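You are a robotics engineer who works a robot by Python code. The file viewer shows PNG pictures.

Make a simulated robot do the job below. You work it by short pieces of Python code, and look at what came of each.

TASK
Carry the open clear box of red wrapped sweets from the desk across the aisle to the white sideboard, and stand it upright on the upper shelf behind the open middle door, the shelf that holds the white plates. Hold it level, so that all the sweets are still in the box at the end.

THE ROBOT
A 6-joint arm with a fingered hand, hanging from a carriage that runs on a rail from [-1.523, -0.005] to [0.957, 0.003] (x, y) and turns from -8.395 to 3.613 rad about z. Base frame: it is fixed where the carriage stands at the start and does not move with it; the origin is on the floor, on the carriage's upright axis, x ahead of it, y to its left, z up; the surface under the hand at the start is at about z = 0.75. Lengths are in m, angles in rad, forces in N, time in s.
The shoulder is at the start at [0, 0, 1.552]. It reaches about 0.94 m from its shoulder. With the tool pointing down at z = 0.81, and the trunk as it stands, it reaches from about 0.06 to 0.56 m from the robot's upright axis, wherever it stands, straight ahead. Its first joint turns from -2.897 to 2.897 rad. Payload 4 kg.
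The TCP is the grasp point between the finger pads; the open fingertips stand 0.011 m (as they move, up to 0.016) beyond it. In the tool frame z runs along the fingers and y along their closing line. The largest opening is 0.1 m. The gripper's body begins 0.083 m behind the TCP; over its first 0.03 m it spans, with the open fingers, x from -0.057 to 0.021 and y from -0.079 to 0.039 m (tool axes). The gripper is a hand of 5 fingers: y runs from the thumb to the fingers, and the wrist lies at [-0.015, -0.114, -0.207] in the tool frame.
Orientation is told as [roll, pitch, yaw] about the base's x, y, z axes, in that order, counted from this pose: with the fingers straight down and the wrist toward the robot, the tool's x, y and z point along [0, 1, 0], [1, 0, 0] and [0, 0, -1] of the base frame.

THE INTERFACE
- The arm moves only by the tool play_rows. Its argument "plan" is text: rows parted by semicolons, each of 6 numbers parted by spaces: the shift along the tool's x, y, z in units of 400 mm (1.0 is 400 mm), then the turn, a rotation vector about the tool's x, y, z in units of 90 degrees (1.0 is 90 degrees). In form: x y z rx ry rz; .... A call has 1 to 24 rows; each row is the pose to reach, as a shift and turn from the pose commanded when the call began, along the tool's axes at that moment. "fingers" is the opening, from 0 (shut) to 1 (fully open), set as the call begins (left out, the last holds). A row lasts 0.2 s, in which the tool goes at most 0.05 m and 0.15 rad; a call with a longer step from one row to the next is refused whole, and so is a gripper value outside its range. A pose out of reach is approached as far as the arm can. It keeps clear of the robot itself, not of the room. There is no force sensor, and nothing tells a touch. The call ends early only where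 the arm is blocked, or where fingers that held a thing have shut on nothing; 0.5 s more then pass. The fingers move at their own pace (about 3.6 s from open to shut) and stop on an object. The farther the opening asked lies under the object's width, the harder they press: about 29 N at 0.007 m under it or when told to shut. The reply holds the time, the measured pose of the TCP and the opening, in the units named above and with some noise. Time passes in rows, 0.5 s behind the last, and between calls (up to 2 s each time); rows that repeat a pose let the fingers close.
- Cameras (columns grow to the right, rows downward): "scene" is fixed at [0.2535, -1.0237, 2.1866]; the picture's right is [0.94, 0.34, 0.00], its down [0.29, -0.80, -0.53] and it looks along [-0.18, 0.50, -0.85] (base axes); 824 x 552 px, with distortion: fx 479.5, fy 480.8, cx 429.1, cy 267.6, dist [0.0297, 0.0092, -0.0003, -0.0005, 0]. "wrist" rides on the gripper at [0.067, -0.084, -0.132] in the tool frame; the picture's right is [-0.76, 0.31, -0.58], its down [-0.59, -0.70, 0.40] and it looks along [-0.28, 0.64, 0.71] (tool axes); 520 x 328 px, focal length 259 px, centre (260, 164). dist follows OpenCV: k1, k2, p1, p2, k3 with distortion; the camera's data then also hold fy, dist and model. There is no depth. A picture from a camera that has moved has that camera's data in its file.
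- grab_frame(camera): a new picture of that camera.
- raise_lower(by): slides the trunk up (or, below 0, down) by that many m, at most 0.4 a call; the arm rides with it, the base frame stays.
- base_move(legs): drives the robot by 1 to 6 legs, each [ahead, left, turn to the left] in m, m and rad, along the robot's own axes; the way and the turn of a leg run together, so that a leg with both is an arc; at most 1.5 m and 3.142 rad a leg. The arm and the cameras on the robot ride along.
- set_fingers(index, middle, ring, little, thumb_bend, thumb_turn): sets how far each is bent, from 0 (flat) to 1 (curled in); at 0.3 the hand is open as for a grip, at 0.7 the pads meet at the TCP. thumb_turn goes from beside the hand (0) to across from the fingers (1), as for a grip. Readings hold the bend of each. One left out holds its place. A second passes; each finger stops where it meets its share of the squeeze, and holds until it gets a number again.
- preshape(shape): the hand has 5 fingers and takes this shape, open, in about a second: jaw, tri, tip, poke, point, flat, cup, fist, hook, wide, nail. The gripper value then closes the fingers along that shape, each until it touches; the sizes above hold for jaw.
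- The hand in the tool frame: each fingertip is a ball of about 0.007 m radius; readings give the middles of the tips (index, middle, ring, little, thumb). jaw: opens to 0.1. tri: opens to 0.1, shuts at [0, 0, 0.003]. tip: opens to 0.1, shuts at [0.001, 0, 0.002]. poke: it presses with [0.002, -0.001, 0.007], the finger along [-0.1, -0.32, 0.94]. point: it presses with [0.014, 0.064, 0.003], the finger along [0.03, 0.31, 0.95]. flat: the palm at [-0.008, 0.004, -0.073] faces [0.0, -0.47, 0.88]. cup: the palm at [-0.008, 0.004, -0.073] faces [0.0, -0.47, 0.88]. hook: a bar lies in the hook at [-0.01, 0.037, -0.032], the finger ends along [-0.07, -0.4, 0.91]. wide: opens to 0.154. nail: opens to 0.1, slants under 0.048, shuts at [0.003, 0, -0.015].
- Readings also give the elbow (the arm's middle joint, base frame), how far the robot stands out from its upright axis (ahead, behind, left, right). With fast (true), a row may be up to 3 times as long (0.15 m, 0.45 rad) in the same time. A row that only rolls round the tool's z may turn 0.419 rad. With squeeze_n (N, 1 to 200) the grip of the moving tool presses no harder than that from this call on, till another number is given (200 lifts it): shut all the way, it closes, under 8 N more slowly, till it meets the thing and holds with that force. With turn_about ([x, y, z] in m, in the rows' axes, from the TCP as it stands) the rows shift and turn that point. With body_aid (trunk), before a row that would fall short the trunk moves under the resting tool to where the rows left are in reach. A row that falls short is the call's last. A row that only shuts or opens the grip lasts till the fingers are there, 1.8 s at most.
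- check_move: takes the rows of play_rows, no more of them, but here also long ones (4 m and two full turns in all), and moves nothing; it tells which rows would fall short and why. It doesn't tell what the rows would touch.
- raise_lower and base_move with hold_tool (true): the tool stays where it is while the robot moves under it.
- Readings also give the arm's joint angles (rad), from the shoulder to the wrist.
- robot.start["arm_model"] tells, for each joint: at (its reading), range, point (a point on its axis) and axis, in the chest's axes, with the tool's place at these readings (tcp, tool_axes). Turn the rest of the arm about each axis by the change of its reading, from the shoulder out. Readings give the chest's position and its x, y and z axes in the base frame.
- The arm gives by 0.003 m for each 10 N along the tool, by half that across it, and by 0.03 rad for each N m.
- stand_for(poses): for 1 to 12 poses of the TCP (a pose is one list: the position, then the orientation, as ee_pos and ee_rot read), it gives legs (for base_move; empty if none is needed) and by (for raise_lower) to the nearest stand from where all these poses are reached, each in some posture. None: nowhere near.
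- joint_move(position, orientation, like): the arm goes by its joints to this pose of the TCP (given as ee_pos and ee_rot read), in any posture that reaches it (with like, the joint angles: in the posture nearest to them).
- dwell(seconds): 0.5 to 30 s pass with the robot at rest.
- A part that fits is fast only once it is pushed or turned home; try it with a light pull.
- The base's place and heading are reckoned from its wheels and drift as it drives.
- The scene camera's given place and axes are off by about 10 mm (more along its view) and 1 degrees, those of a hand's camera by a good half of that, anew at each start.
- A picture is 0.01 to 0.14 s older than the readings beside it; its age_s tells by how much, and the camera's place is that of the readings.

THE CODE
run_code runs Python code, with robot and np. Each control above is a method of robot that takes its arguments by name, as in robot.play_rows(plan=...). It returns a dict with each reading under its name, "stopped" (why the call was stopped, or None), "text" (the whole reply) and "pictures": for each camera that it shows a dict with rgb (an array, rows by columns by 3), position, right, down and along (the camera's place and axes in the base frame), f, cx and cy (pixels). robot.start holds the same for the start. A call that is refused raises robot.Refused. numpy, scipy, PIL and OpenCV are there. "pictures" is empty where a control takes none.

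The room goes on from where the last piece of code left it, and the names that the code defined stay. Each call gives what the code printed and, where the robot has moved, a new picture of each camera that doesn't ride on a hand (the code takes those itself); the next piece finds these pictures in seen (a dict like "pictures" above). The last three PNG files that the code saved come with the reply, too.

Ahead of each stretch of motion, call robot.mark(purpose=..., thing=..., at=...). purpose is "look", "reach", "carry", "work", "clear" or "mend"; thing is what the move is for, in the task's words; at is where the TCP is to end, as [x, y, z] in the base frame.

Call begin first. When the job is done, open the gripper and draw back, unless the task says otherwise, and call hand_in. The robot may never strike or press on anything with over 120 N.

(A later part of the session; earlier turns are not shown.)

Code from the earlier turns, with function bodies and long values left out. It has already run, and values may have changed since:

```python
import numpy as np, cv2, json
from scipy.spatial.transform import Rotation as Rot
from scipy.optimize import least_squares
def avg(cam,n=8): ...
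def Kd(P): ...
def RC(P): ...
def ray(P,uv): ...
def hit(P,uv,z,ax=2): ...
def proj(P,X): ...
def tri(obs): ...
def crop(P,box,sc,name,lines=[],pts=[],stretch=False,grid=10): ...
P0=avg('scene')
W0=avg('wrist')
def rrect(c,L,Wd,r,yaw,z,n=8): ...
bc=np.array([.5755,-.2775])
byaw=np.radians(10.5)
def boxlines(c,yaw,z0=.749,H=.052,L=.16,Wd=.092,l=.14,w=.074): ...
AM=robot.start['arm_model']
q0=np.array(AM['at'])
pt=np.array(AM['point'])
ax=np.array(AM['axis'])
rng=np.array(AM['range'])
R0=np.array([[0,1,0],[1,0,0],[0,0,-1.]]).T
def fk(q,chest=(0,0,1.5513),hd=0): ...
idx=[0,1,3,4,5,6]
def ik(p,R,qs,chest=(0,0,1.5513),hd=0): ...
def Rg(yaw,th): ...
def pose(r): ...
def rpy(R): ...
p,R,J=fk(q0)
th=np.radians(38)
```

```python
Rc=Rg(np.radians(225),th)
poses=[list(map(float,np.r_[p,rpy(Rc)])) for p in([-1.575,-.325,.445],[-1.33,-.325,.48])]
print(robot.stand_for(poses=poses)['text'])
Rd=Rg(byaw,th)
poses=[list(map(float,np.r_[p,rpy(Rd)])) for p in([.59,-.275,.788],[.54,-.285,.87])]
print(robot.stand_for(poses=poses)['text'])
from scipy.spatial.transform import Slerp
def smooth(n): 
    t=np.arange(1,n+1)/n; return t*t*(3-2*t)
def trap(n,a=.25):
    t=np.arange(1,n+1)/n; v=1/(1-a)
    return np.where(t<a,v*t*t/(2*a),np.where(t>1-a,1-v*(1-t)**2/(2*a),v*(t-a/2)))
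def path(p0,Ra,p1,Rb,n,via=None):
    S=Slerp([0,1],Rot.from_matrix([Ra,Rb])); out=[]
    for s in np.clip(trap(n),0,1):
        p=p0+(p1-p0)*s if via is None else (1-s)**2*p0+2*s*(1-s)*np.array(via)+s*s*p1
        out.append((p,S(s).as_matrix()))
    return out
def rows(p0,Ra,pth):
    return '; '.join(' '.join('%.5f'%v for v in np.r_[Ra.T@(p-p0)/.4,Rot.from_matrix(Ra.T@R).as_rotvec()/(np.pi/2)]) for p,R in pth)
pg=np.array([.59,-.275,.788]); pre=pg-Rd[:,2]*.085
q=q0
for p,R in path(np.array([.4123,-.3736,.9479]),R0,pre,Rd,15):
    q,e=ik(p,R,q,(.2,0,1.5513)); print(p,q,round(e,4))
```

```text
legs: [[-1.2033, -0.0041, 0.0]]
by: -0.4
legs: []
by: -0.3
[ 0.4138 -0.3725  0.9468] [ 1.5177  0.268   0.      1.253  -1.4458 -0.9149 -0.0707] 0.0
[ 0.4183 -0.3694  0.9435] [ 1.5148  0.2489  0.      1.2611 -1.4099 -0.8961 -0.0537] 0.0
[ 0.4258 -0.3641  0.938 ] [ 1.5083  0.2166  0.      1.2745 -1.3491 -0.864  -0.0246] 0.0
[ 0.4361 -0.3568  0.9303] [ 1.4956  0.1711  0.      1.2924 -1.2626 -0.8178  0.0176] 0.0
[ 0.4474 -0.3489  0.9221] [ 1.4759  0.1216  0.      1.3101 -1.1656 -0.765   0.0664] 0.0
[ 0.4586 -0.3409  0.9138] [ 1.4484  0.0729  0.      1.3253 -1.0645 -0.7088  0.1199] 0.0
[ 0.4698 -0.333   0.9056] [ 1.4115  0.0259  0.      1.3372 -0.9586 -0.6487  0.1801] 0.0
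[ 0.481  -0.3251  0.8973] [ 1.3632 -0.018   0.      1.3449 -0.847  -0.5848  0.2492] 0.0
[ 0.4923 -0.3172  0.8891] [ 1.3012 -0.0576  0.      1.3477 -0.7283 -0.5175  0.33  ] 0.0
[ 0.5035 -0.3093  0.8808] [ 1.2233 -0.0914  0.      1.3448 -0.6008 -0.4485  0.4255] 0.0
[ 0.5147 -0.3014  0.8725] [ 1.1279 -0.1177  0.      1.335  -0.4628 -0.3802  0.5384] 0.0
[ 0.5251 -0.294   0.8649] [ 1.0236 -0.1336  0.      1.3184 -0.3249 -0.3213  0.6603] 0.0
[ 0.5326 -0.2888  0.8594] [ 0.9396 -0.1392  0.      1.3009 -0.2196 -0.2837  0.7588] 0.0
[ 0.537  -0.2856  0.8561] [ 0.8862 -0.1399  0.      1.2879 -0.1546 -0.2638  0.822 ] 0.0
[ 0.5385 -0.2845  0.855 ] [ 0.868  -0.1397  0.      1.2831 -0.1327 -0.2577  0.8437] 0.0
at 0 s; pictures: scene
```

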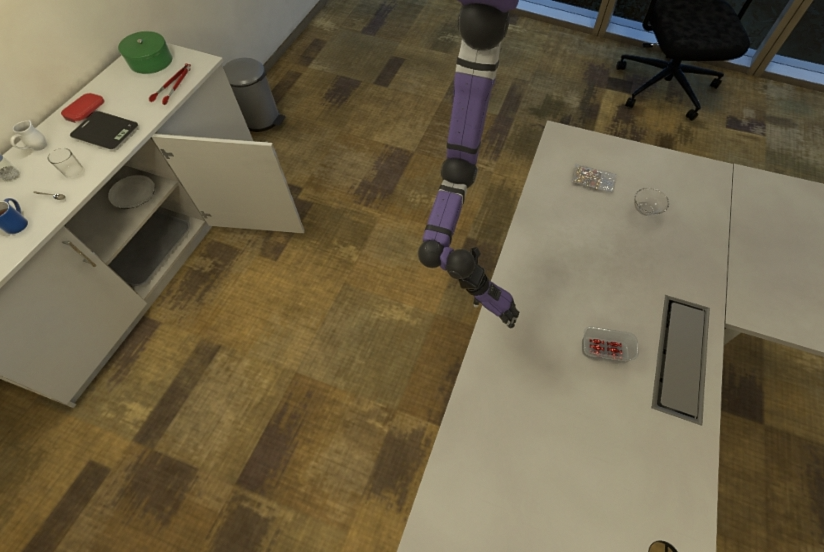

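```python
def show(r):
    print({k:r[k] for k in('stopped','t','ee_pos','ee_rot','grip_width','bend','fingertips','joint angles','elbow','robot x, y, heading','chest position','trunk travel left (down, up)') if k in r})
robot.mark(purpose='reach',thing='open clear box of red wrapped sweets',at=pg.tolist())
r=robot.base_move(legs=[[0.2,0,0]]); show(r)
W1=avg('wrist',5)
r=robot.preshape(shape='wide'); show(r)
p,R=pose(r)
pl=rows(p,R,path(p,R,pre,Rd,15))
print(robot.check_move(plan=pl)['text'])
r=robot.play_rows(plan=pl); show(r)
W2=avg('wrist');P2=avg('scene')
crop(W1,(0,0,520,328),2,'w1.png',lines=boxlines(bc,byaw),grid=50);crop(W2,(0,0,520,328),2,'w2.png',lines=boxlines(bc,byaw),grid=50)
crop(P2,(520,230,680,390),6,'s.png')
```

```text
{'stopped': None, 't': 1.7, 'ee_pos': [0.4097, -0.3717, 0.9477], 'ee_rot': [0.001, -0.001, 0.001], 'grip_width': 0.0997, 'bend': [0.3, 0.3, 0.3, 0.3, 0.3, 0.98], 'fingertips': [[0.0058, 0.0546, -0.0005], [-0.0111, 0.0566, 0.0043], [-0.0286, 0.0573, 0.0003], [-0.0433, 0.0525, -0.021], [0.0, -0.0581, 0.0031]], 'joint angles': [1.518, 0.276, 0.0, 1.25, -1.457, -0.922, -0.075], 'elbow': [0.2035, -0.1344, 1.2036], 'robot x, y, heading': [0.1945, 0.0012, 0.002], 'chest position': [0.1958, 0.0014, 1.5511], 'trunk travel left (down, up)': [-0.504, 0.096]}
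{'stopped': None, 't': 2.6, 'ee_pos': [0.4114, -0.3718, 0.9487], 'ee_rot': [0.001, -0.001, 0.001], 'grip_width': 0.152, 'bend': [0.11, 0.14, 0.13, 0.0, 0.0, 1.0], 'fingertips': [[0.0059, 0.0817, -0.0198], [-0.0105, 0.0812, -0.015], [-0.0284, 0.0821, -0.016], [-0.0467, 0.0737, -0.0395], [0.0007, -0.084, -0.0127]], 'joint angles': [1.518, 0.276, 0.0, 1.25, -1.457, -0.922, -0.075], 'elbow': [0.2035, -0.1344, 1.2036], 'robot x, y, heading': [0.1952, 0.0003, 0.003], 'chest position': [0.1979, 0.0006, 1.5524], 'trunk travel left (down, up)': [-0.504, 0.096]}
every row is in reach
fingertips at the last pose, as now bent (base frame): [[0.545, -0.367, 0.873], [0.534, -0.369, 0.86], [0.52, -0.371, 0.85], [0.491, -0.369, 0.857], [0.513, -0.204, 0.865]]
{'stopped': None, 't': 6.2, 'ee_pos': [0.5375, -0.2862, 0.8541], 'ee_rot': [0.662, -0.002, -1.386], 'grip_width': 0.1538, 'bend': [0.11, 0.13, 0.1, 0.0, 0.0, 1.0], 'fingertips': [[0.0067, 0.0813, -0.0198], [-0.0113, 0.0835, -0.0158], [-0.0276, 0.0839, -0.0196], [-0.0466, 0.0764, -0.0437], [-0.0002, -0.0857, -0.0144]], 'joint angles': [0.874, -0.129, 0.0, 1.271, -0.138, -0.255, 0.84], 'elbow': [0.191, 0.0092, 1.1786], 'robot x, y, heading': [0.1952, 0.0003, 0.003], 'chest position': [0.1979, 0.0006, 1.5524], 'trunk travel left (down, up)': [-0.504, 0.096]}
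at 6 s; pictures: scene, w1.png, w2.png, s.png
```

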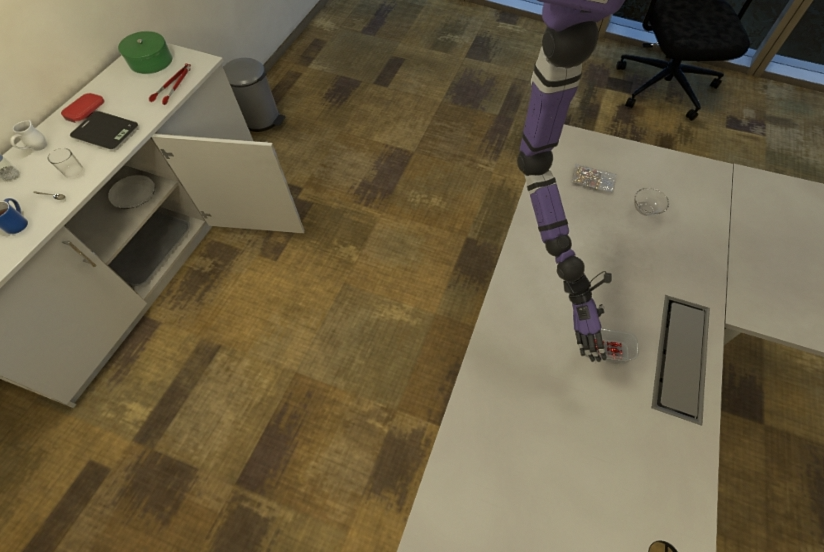

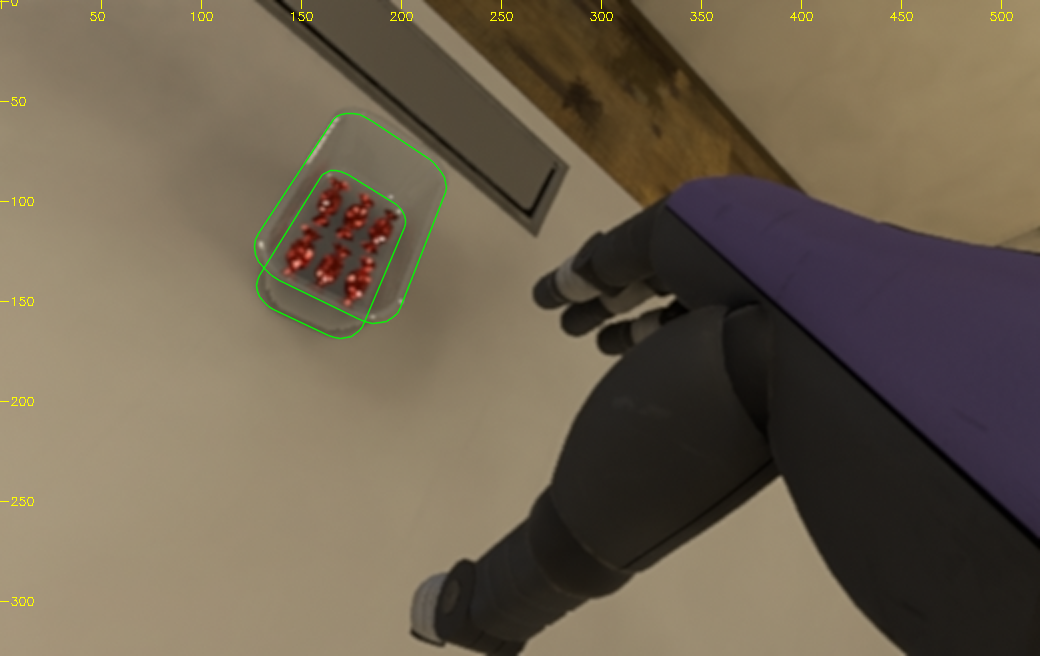

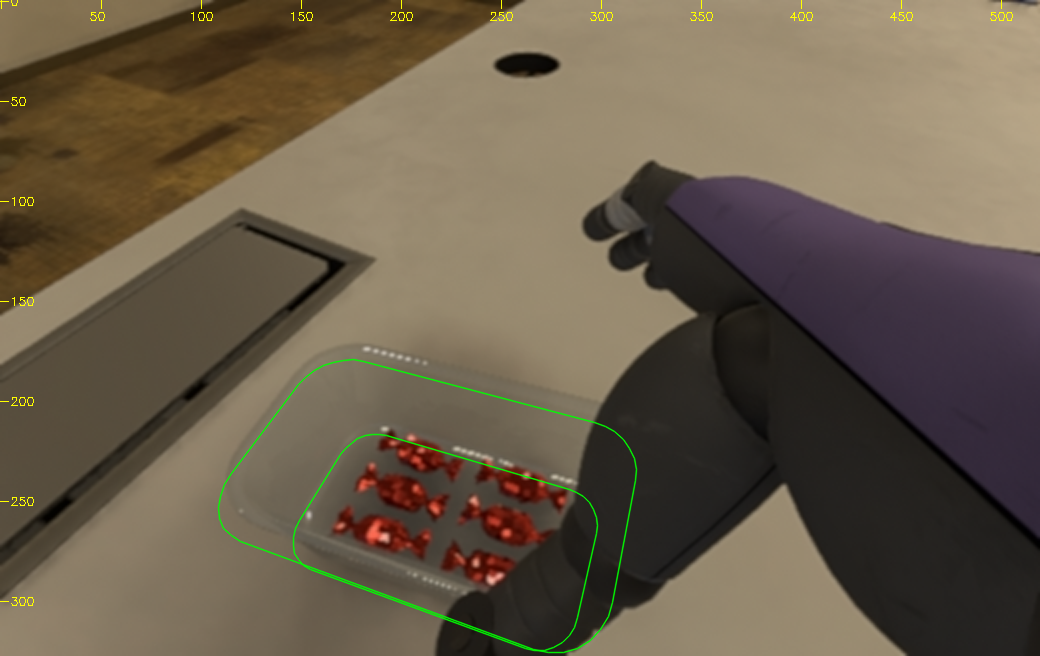

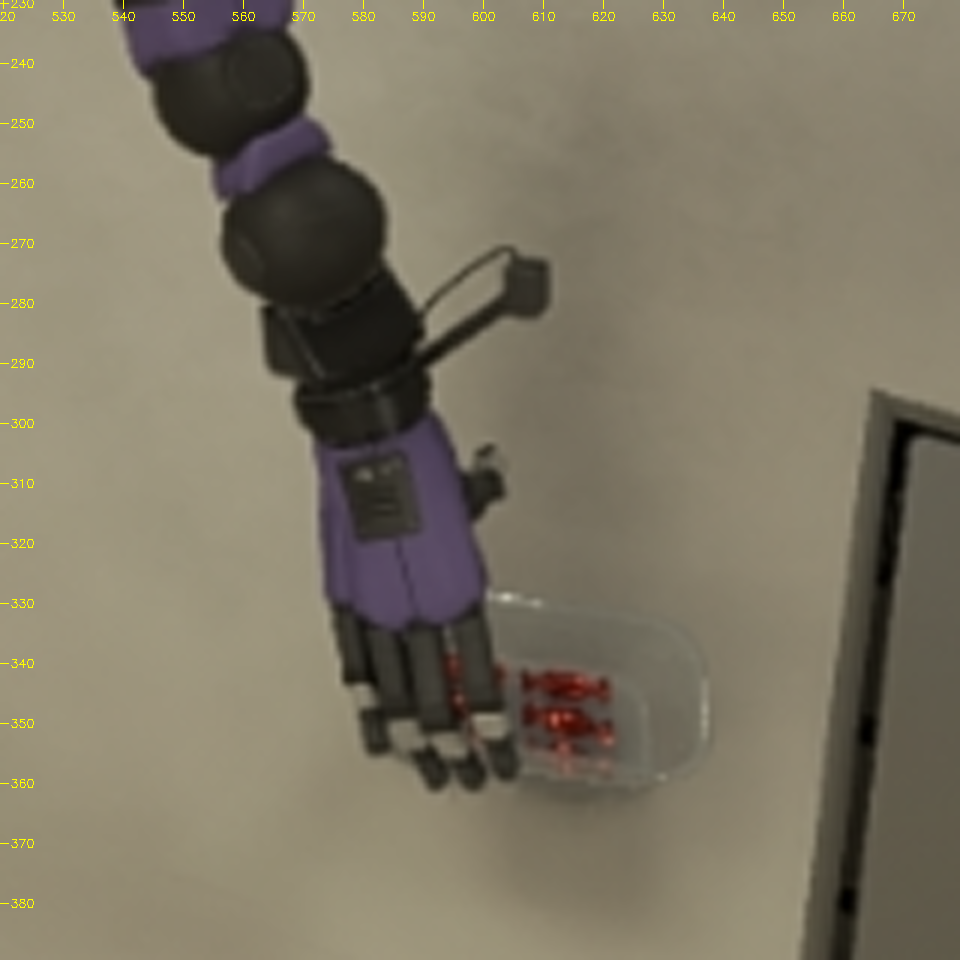

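```python
r2=r
crop(W1,(110,40,330,190),5,'w1.png',stretch=(20,190));crop(W2,(100,80,340,328),4,'w2.png',stretch=(20,190),grid=20)
crop(W1,(190,265,270,328),8,'w3.png',stretch=(20,190))
```

```text
at 6 s; pictures: w1.png, w2.png, w3.png
```

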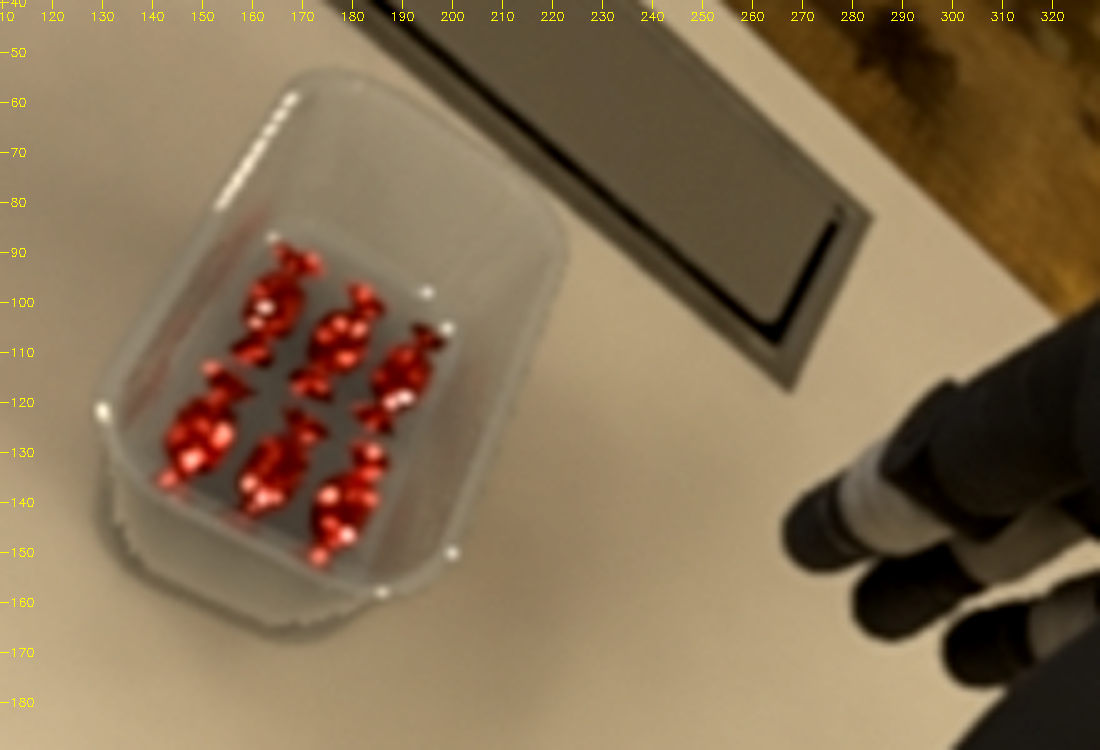

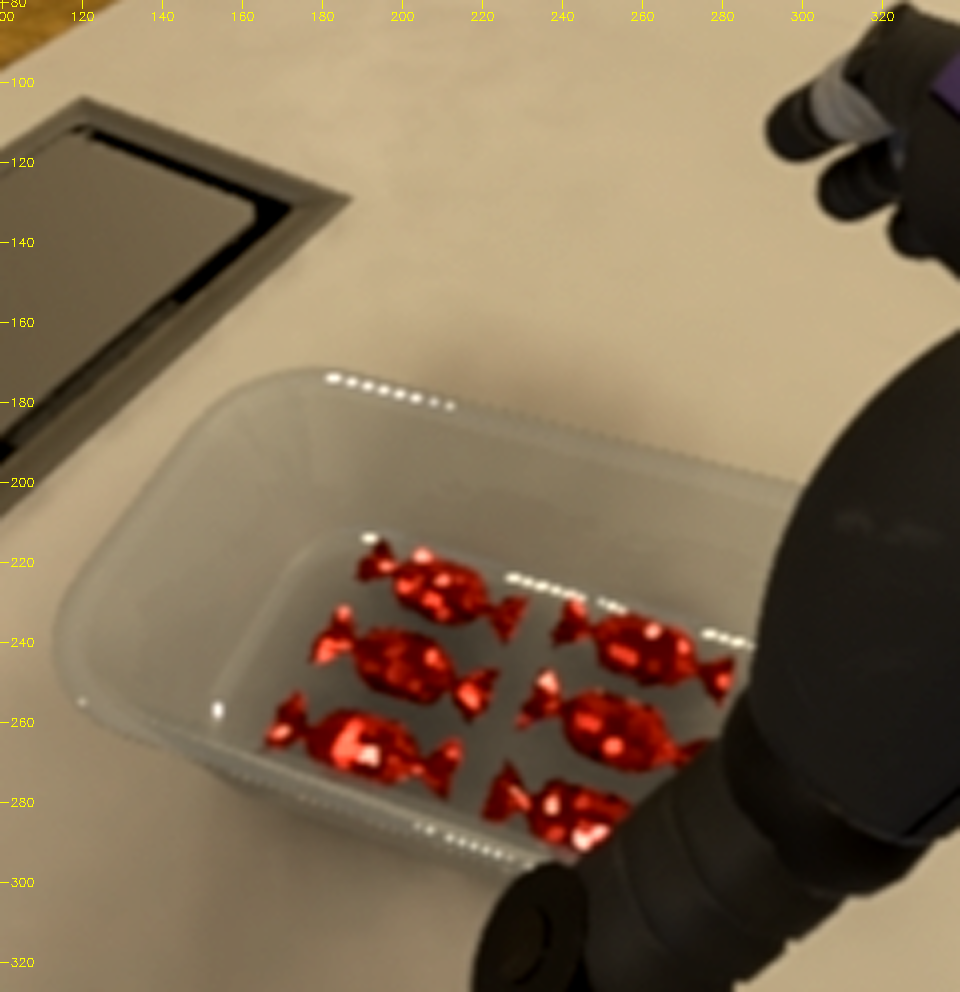

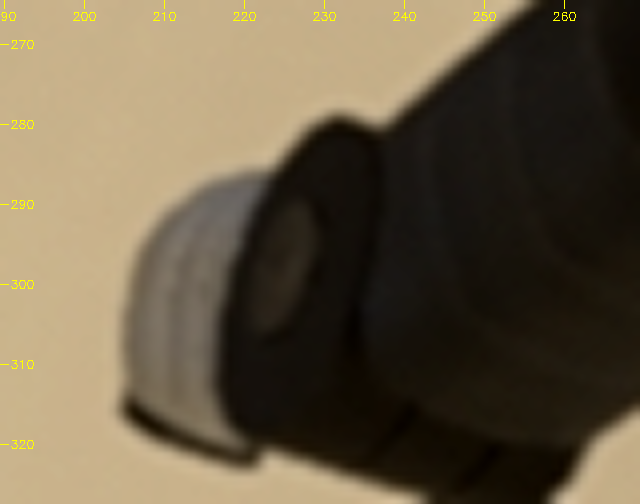

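```python
def corr(P,x):
    Q=dict(P);Rm=RC(P).T; Q['position']=P['position']+Rm@x[:3]; Rn=Rm@Rot.from_rotvec(x[3:6]).as_matrix()
    Q['right'],Q['down'],Q['along']=Rn.T; return Q
cams=dict(P0=P0,P2=P2,W0=W0,W1=W1,W2=W2)
feat={'h1':dict(P0=(650.5,407.3),W0=(289,71.2),W1=(267.8,118.3),W2=(187.7,129.2)),
'h2':dict(P0=(701.6,425),W0=(300.5,47.5),W1=(284.3,82.7),W2=(120.2,103.3)),
's1':dict(P0=(614,343.5),W0=(217,45),W1=(164.3,100.5),W2=(189.7,266.2)),
's2':dict(P0=(614,349.8),W0=(226.5,51),W1=(177,108),W2=(200.2,246)),
's3':dict(W0=(235,59),W1=(189.6,115),W2=(209.5,227.3)),
's4':dict(P0=(596,340.5),W1=(149.5,126.8)),
's5':dict(P0=(596.5,346.5),W0=(220,69),W1=(164.3,134.3),W2=(253.5,262.2)),
's6':dict(W1=(178.5,141.5),W2=(260.5,241.8))}
ps,Rs=pose(robot.start); p1=np.array([0.4097,-0.3717,0.9477]);R1=Rot.from_euler('xyz',[.001,-.001,.001]).as_matrix()@R0; p2,R2=pose(r2)
ft=np.array(robot.start['fingertips']);ft2=np.array(r2['fingertips'])
known=[('W1',p1+R1@ft[0],(274,146.3),1.5),('W1',p1+R1@ft[1],(287.5,160),1.5),('W1',p1+R1@ft[2],(305,170),1.5),
('W2',p2+R2@ft2[0],(298.5,112.2),1.5),('W2',p2+R2@ft2[1],(311,127.6),1.5),
('P2',p2+R2@ft2[0],(603.5,357),1),('P2',p2+R2@ft2[1],(598,359),1),('P2',p2+R2@ft2[2],(592,359),1),('P2',p2+R2@ft2[3],(582,353),1)]
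J0=fk(q0,robot.start['chest position'])[2];J2=fk(np.array(r2['joint angles']),r2['chest position'],.003)[2]
known+=[('P0',J0[4],(431.5,253.3),1),('P0',J0[5],(459.8,263.5),1),('P2',J2[5],(570,268.5),1),('P2',J2[4],(558,242.7),1)]
names=list(feat)
def res(x):
    C={k:corr(P,x[:6] if k[0]=='W' else x[6:12]) for k,P in cams.items()}
    out=[x[:3]/.004,x[3:6]/.008,x[6:9]/.008,x[9:12]/.012]
    for i,n in enumerate(names):
        for k,uv in feat[n].items(): out.append((proj(C[k],x[12+3*i:15+3*i])[0]-uv)/.8)
    for k,X,uv,sg in known: out.append((proj(C[k],X)[0]-uv)/sg)
    return np.concatenate(out)
x0=np.r_[np.zeros(12),np.concatenate([tri([(cams[k],uv) for k,uv in feat[n].items()])[0] for n in names])]
sol=least_squares(res,x0,x_scale=.01); xw,xs=sol.x[:6],sol.x[6:12]
print(xw,xs,np.sqrt(np.mean(sol.fun**2)));print(dict(zip(names,sol.x[12:].reshape(-1,3))));print(sol.fun[-26:])
C={k:corr(P,xw if k[0]=='W' else xs) for k,P in cams.items()}
rim={'W1':[(177,53),(166,58),(150,81),(137,102),(128.7,120),(200,64),(217,77),(223.5,91),(218,107),(209,130),(201,151),(188,159.5),(160,147)],
'W2':[(180,171),(160,176),(140,193),(122,216),(112.5,238),(120,256),(220,180.5),(260,190.5),(298,200.5),(205,287.5),(228,296)],
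'P0':[(593,326.3),(609,329),(628,331.5),(637.7,348),(630,359.7),(605,357.5)]}
def sd(p,b):
    d=Rot.from_euler('z',-b[2]).apply(np.r_[p[:2]-b[:2],0])[:2]; qq=np.abs(d)-(np.array(b[3:5])/2-b[5])
    return np.linalg.norm(np.maximum(qq,0))+min(qq.max(),0)-b[5]
so=least_squares(lambda b:np.array([sd(hit(C[k],uv,b[6]),b) for k in rim for uv in rim[k]]),[.575,-.28,.18,.16,.092,.022,.803],x_scale=.01)
print(so.x,np.degrees(so.x[2]),so.fun)
b=so.x
L=[rrect(b[:2],b[3],b[4],b[5],b[2],b[6]),rrect(b[:2],b[3]-.022,b[4]-.02,.018,b[2],.749)]
crop(C['W2'],(100,80,340,328),4,'w2.png',stretch=(20,190),grid=20,lines=L);crop(C['W1'],(110,40,330,190),5,'w1.png',stretch=(20,190),lines=L)
for uv in[(211.5,226),(140,319),(75,406)]: print('floor',hit(C['P0'],uv,0))
```

```text
[ 0.0003  0.0029 -0.0015 -0.0043  0.0017  0.0043] [-0.0027  0.0013 -0.0001 -0.0018 -0.0014 -0.0075] 0.3423686399043338
{'h1': array([ 0.7288, -0.4153,  0.7506]), 'h2': array([ 0.8704, -0.4152,  0.7509]), 's1': array([ 0.5946, -0.2542,  0.7588]), 's2': array([ 0.5977, -0.2745,  0.7595]), 's3': array([ 0.6025, -0.2958,  0.7574]), 's4': array([ 0.5394, -0.2648,  0.7602]), 's5': array([ 0.5448, -0.2855,  0.7577]), 's6': array([ 0.5485, -0.3062,  0.7583])}
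[ 0.1194  0.2829 -0.5736  0.1617  0.3221  0.1182  0.1491  0.1294  0.3776 -0.1054  0.1954 -0.4701  0.0391 -0.6195 -0.0124 -0.4832  0.2741  0.4574 -0.4134
 -0.1425 -0.602   0.2282  0.5038 -0.3136  0.2751  1.1155]
[ 0.574  -0.2807  0.1885  0.1642  0.093   0.0281  0.8056] 10.798032755925611 [ 0.0007 -0.0004  0.0008  0.0004  0.0007  0.0016 -0.0001 -0.0004 -0.0007 -0.0014 -0.0012  0.0014 -0.0012  0.0003 -0.0006  0.0006  0.001  -0.0004 -0.0013
 -0.0001 -0.0002 -0.0007 -0.001  -0.0006  0.0004 -0.0004  0.0012 -0.0024 -0.001   0.005 ]
floor [-1.4572  0.0715  0.    ]
floor [-1.455  -0.5403  0.    ]
floor [-1.4413 -0.9892  0.    ]
at 6 s; pictures: w2.png, w1.png
```

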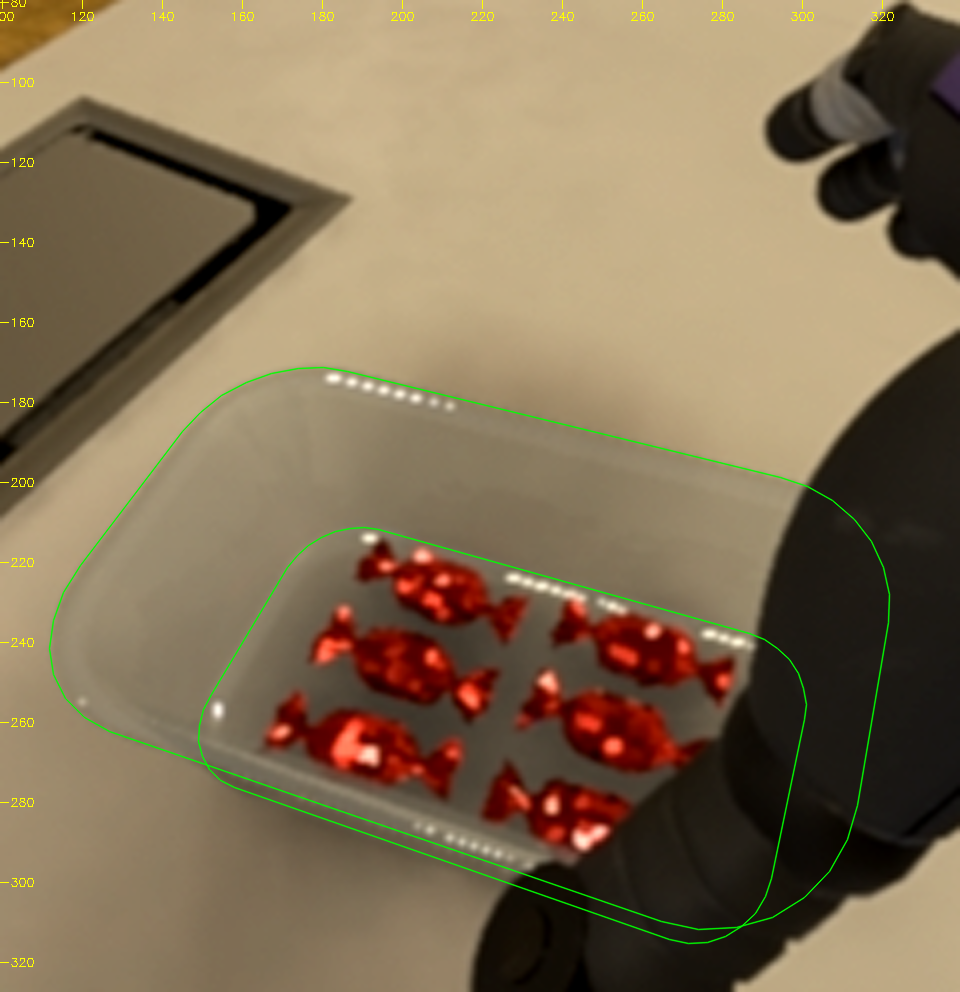

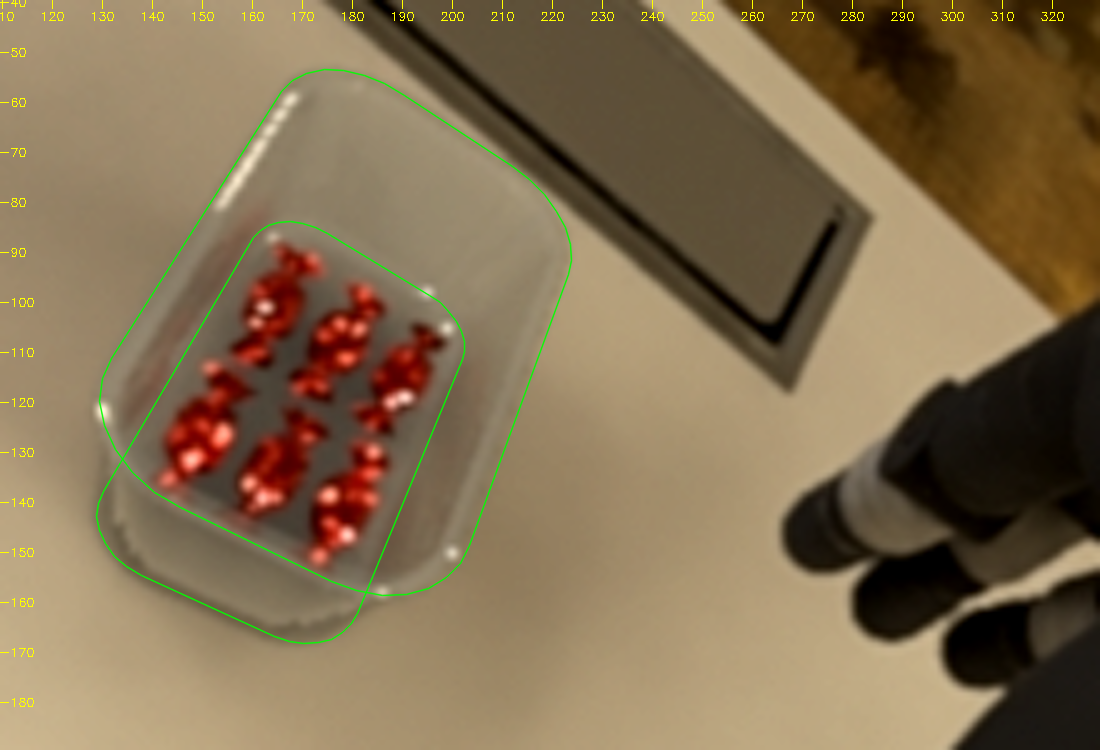

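```python
byaw=np.radians(10.8); Rd=Rg(byaw,th); fw=np.array([np.cos(byaw),np.sin(byaw),0])
bc=np.array([.573,-.2805]); pg=np.r_[bc,.788]+.012*fw
robot.mark(purpose='reach',thing='open clear box of red wrapped sweets',at=pg.tolist())
p,R=pose(r2)
r=robot.play_rows(plan=rows(p,R,path(p,R,pg,Rd,7)),fingers=0.84); show(r); r3=r
def wcam(n=6): return corr(avg('wrist',n),xw)
def scam(n=6): return corr(avg('scene',n),xs)
W3=wcam();P3=scam()
crop(W3,(0,0,520,328),2,'w1.png',lines=L,grid=50);crop(P3,(550,270,670,390),8,'s.png')
```

```text
{'stopped': None, 't': 8.1, 'ee_pos': [0.585, -0.279, 0.7904], 'ee_rot': [0.66, -0.006, -1.384], 'grip_width': 0.1236, 'bend': [0.25, 0.23, 0.23, 0.09, 0.03, 1.0], 'fingertips': [[0.0055, 0.065, -0.0067], [-0.0109, 0.0686, -0.004], [-0.0271, 0.0684, -0.006], [-0.0434, 0.0676, -0.0328], [0.0017, -0.0662, -0.0001]], 'joint angles': [0.698, 0.11, 0.0, 0.744, 0.005, 0.037, 0.911], 'elbow': [0.2554, -0.0523, 1.1849], 'robot x, y, heading': [0.1952, 0.0003, 0.003], 'chest position': [0.198, 0.0003, 1.5524], 'trunk travel left (down, up)': [-0.504, 0.096]}
at 8 s; pictures: scene, w1.png, s.png
```

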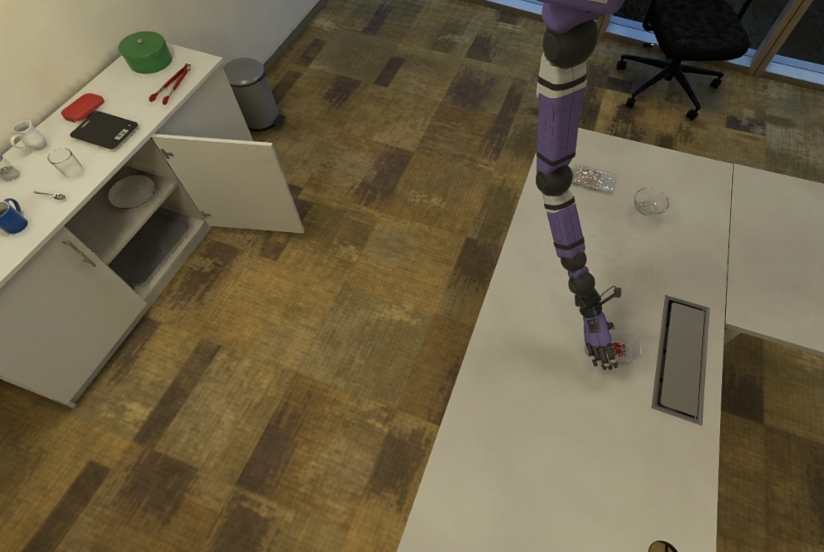

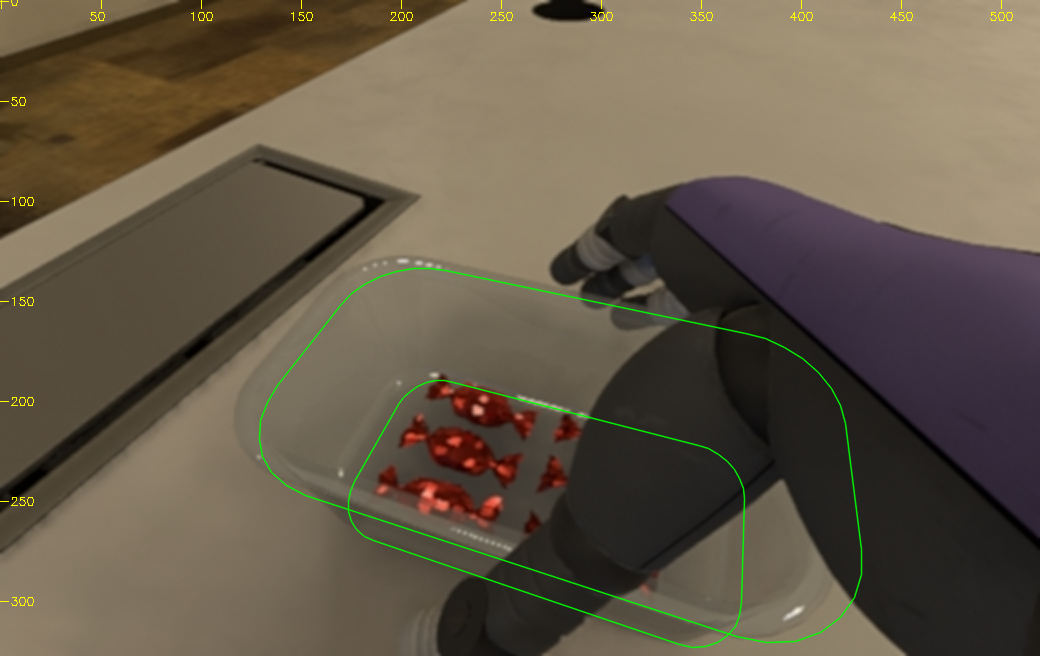

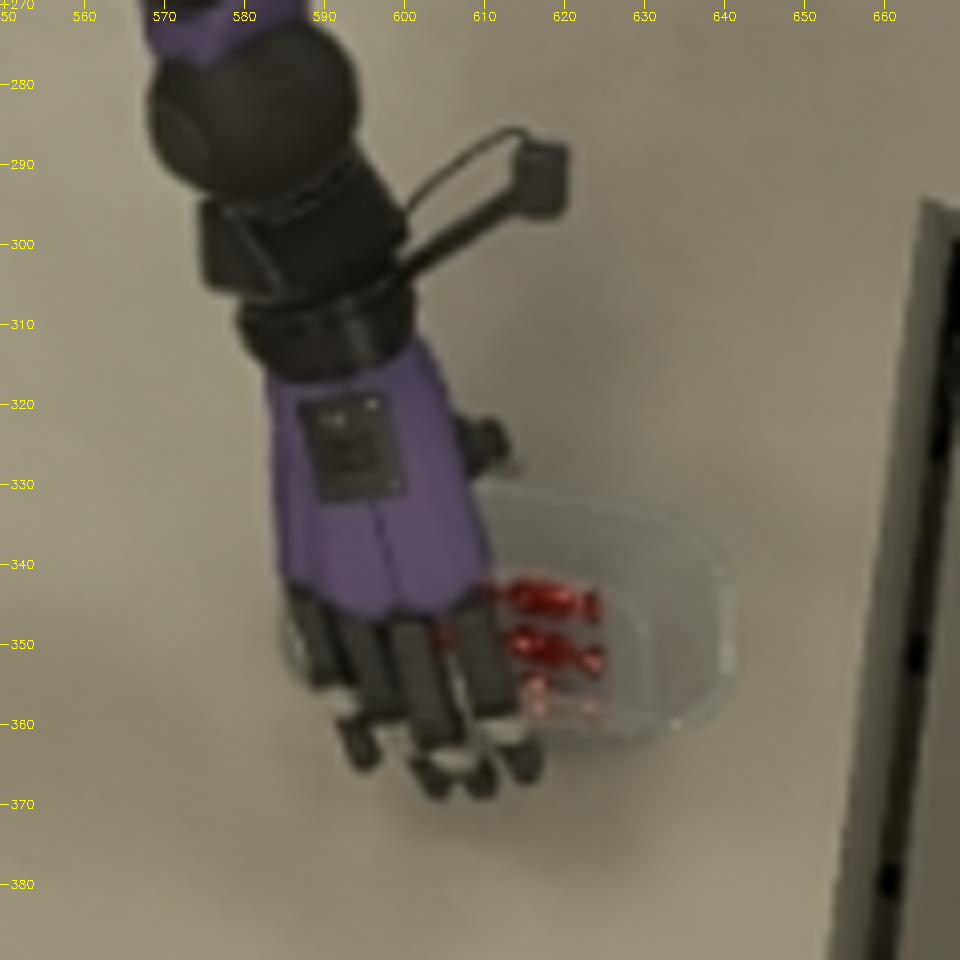

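```python
print(proj(W3,sol.x[12:18].reshape(2,3)))
S=sol.x[18:].reshape(-1,3)
for i,uv in enumerate([(219,248.5),(229.5,225),(240,203)]): print(hit(W3,uv,S[i,2])-S[i])
b3=b.copy(); b3[:2]+=.0095*fw[:2]
L3=[rrect(b3[:2],b[3],b[4],b[5],b[2],b[6]),rrect(b3[:2],b[3]-.024,b[4]-.02,.018,b[2],.75)]
crop(W3,(100,60,440,328),3,'w1.png',lines=L3,grid=20,stretch=(10,180))
```

```text
[[209.56    98.8395]
 [128.3891  72.5194]]
[ 0.0095 -0.0015  0.    ]
[ 0.0096 -0.      0.    ]
[ 0.009  -0.0005  0.    ]
at 8 s; pictures: w1.png
```

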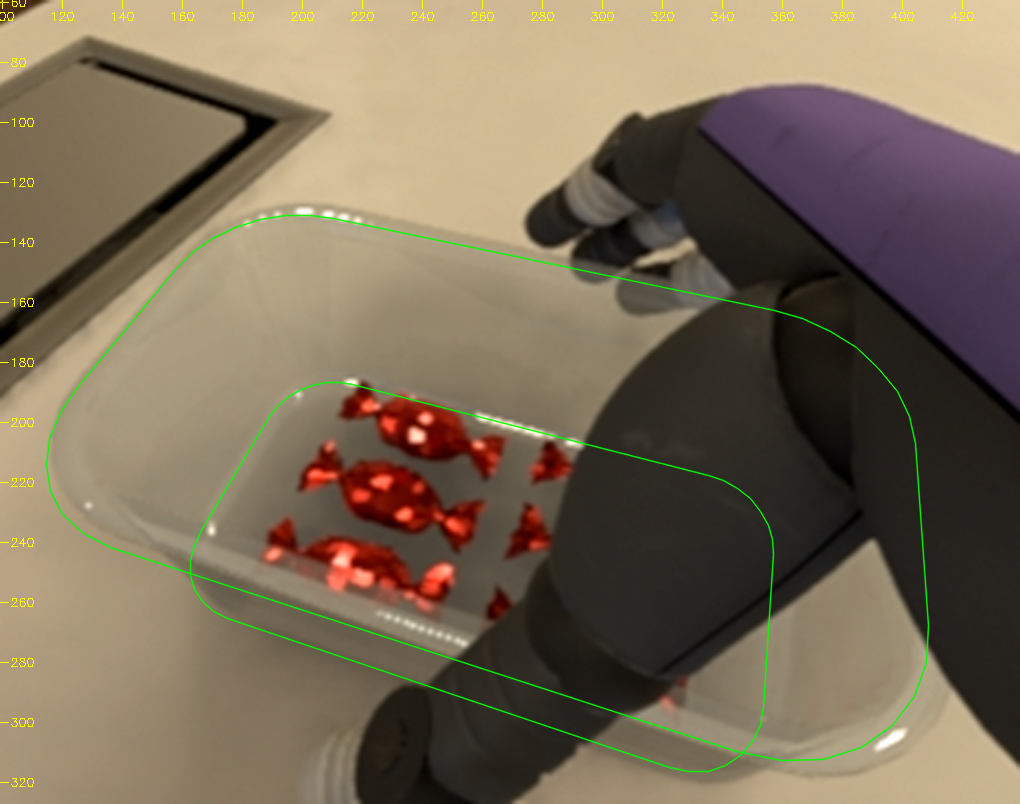

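```python
r=robot.play_rows(plan='0 0 0 0 0 0',fingers=0.0,squeeze_n=12); show(r); r4=r
W4=wcam();P4=scam()
crop(W4,(100,60,440,328),3,'w1.png',lines=L3,grid=20,stretch=(10,180));crop(P4,(550,270,670,390),8,'s.png')
```

```text
{'stopped': None, 't': 8.8, 'ee_pos': [0.5851, -0.2789, 0.7905], 'ee_rot': [0.658, -0.006, -1.384], 'grip_width': 0.1195, 'bend': [0.27, 0.25, 0.23, 0.08, 0.02, 1.0], 'fingertips': [[0.0061, 0.0621, -0.0036], [-0.0108, 0.0652, -0.0019], [-0.0271, 0.0684, -0.006], [-0.0442, 0.0683, -0.0333], [0.0013, -0.0641, -0.0012]], 'joint angles': [0.696, 0.11, 0.0, 0.745, 0.009, 0.037, 0.911], 'elbow': [0.2554, -0.0523, 1.1849], 'robot x, y, heading': [0.1952, 0.0003, 0.003], 'chest position': [0.198, 0.0004, 1.5524], 'trunk travel left (down, up)': [-0.504, 0.096]}
at 9 s; pictures: scene, w1.png, s.png
```

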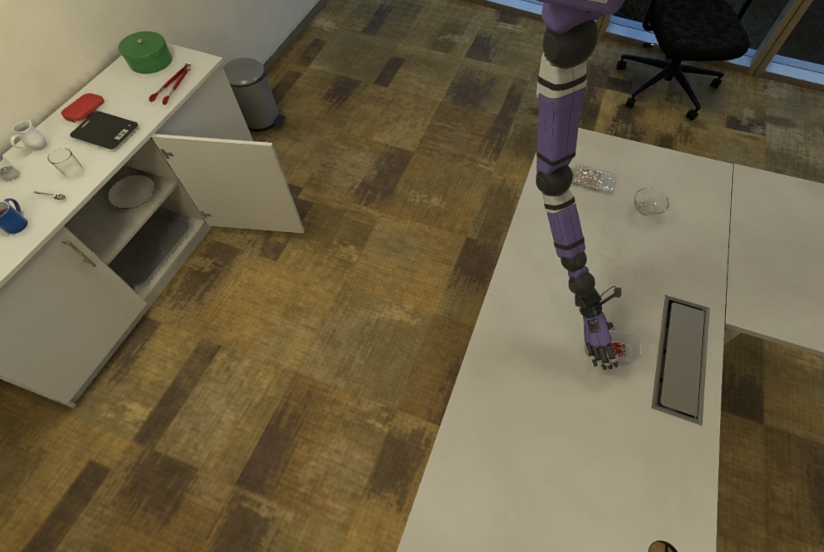

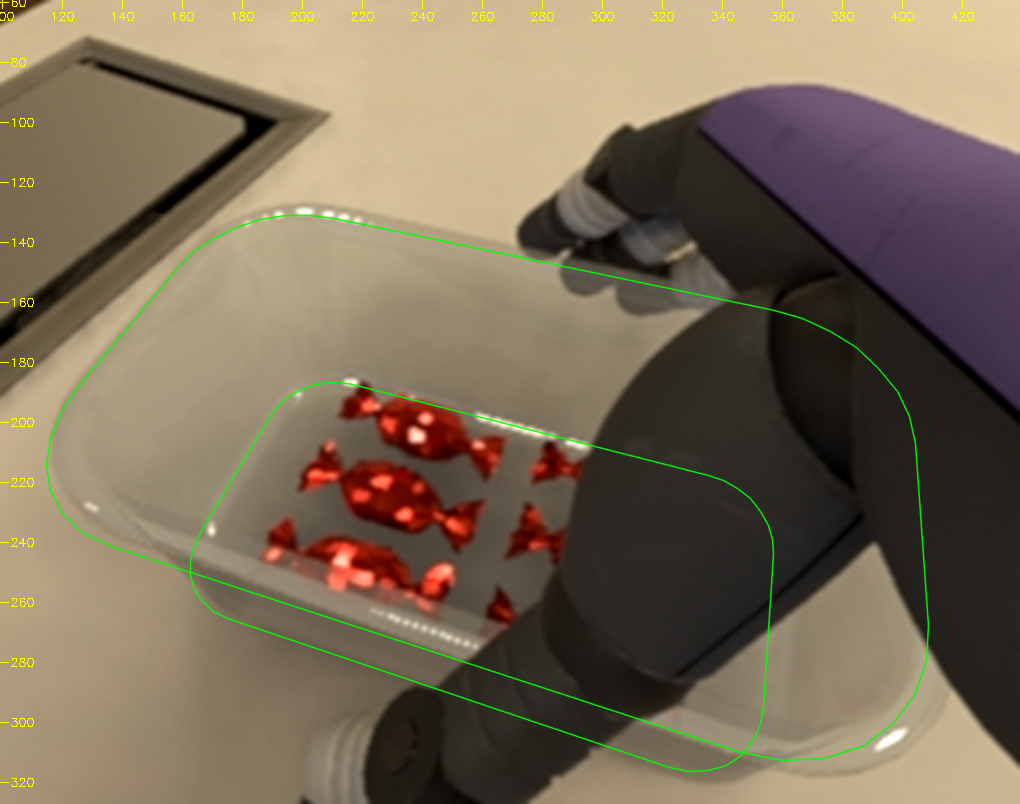

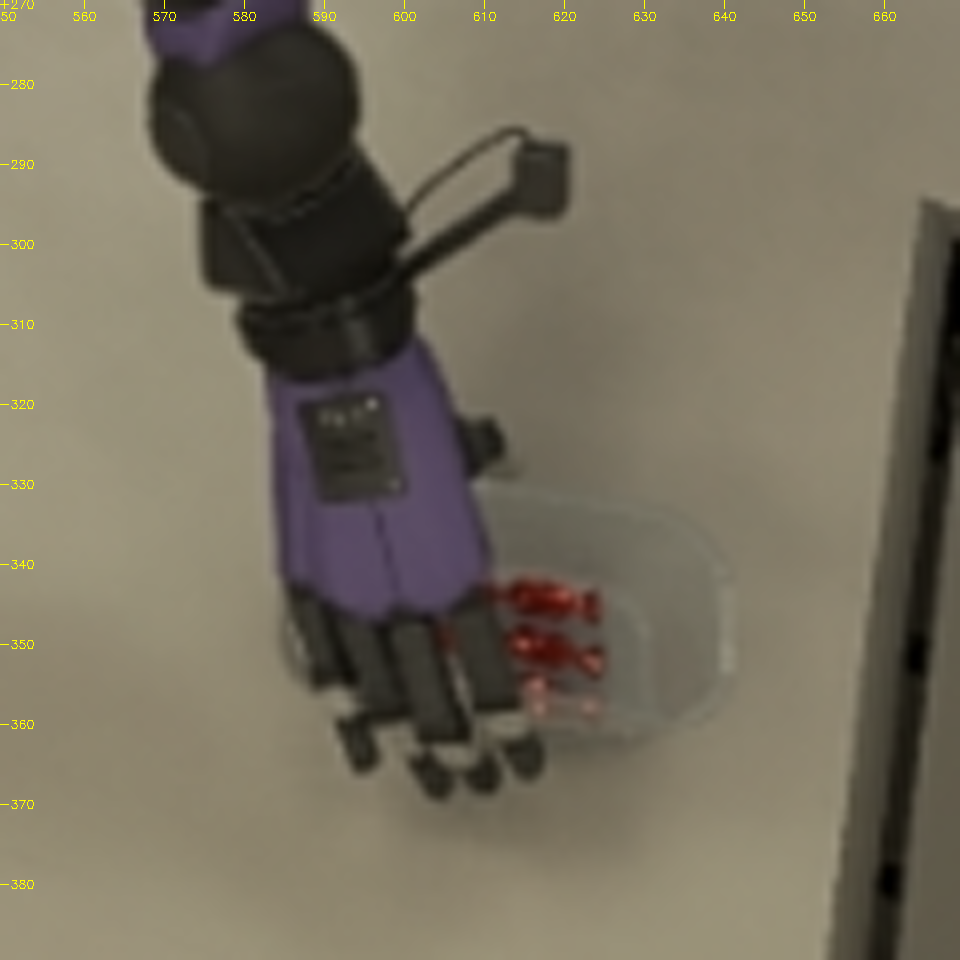

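```python
r=robot.play_rows(plan='; '.join(['0 0 0 0 0 0']*5)); show(r); r4=r
W4=wcam();P4=scam()
crop(W4,(100,60,440,328),3,'w1.png',lines=L3,grid=20,stretch=(10,180));crop(P4,(550,270,670,390),8,'s.png')
```

```text
{'stopped': None, 't': 9.9, 'ee_pos': [0.5849, -0.2788, 0.7904], 'ee_rot': [0.658, -0.007, -1.383], 'grip_width': 0.1175, 'bend': [0.29, 0.27, 0.23, 0.08, 0.03, 1.0], 'fingertips': [[0.0059, 0.0587, -0.0028], [-0.0108, 0.0634, -0.0004], [-0.0271, 0.0684, -0.006], [-0.0442, 0.0683, -0.0333], [-0.0001, -0.0616, 0.0]], 'joint angles': [0.698, 0.11, 0.0, 0.745, 0.007, 0.038, 0.909], 'elbow': [0.2554, -0.0523, 1.1849], 'robot x, y, heading': [0.1952, 0.0003, 0.003], 'chest position': [0.1979, 0.0004, 1.5524], 'trunk travel left (down, up)': [-0.504, 0.096]}
at 10 s; pictures: scene, w1.png, s.png
```

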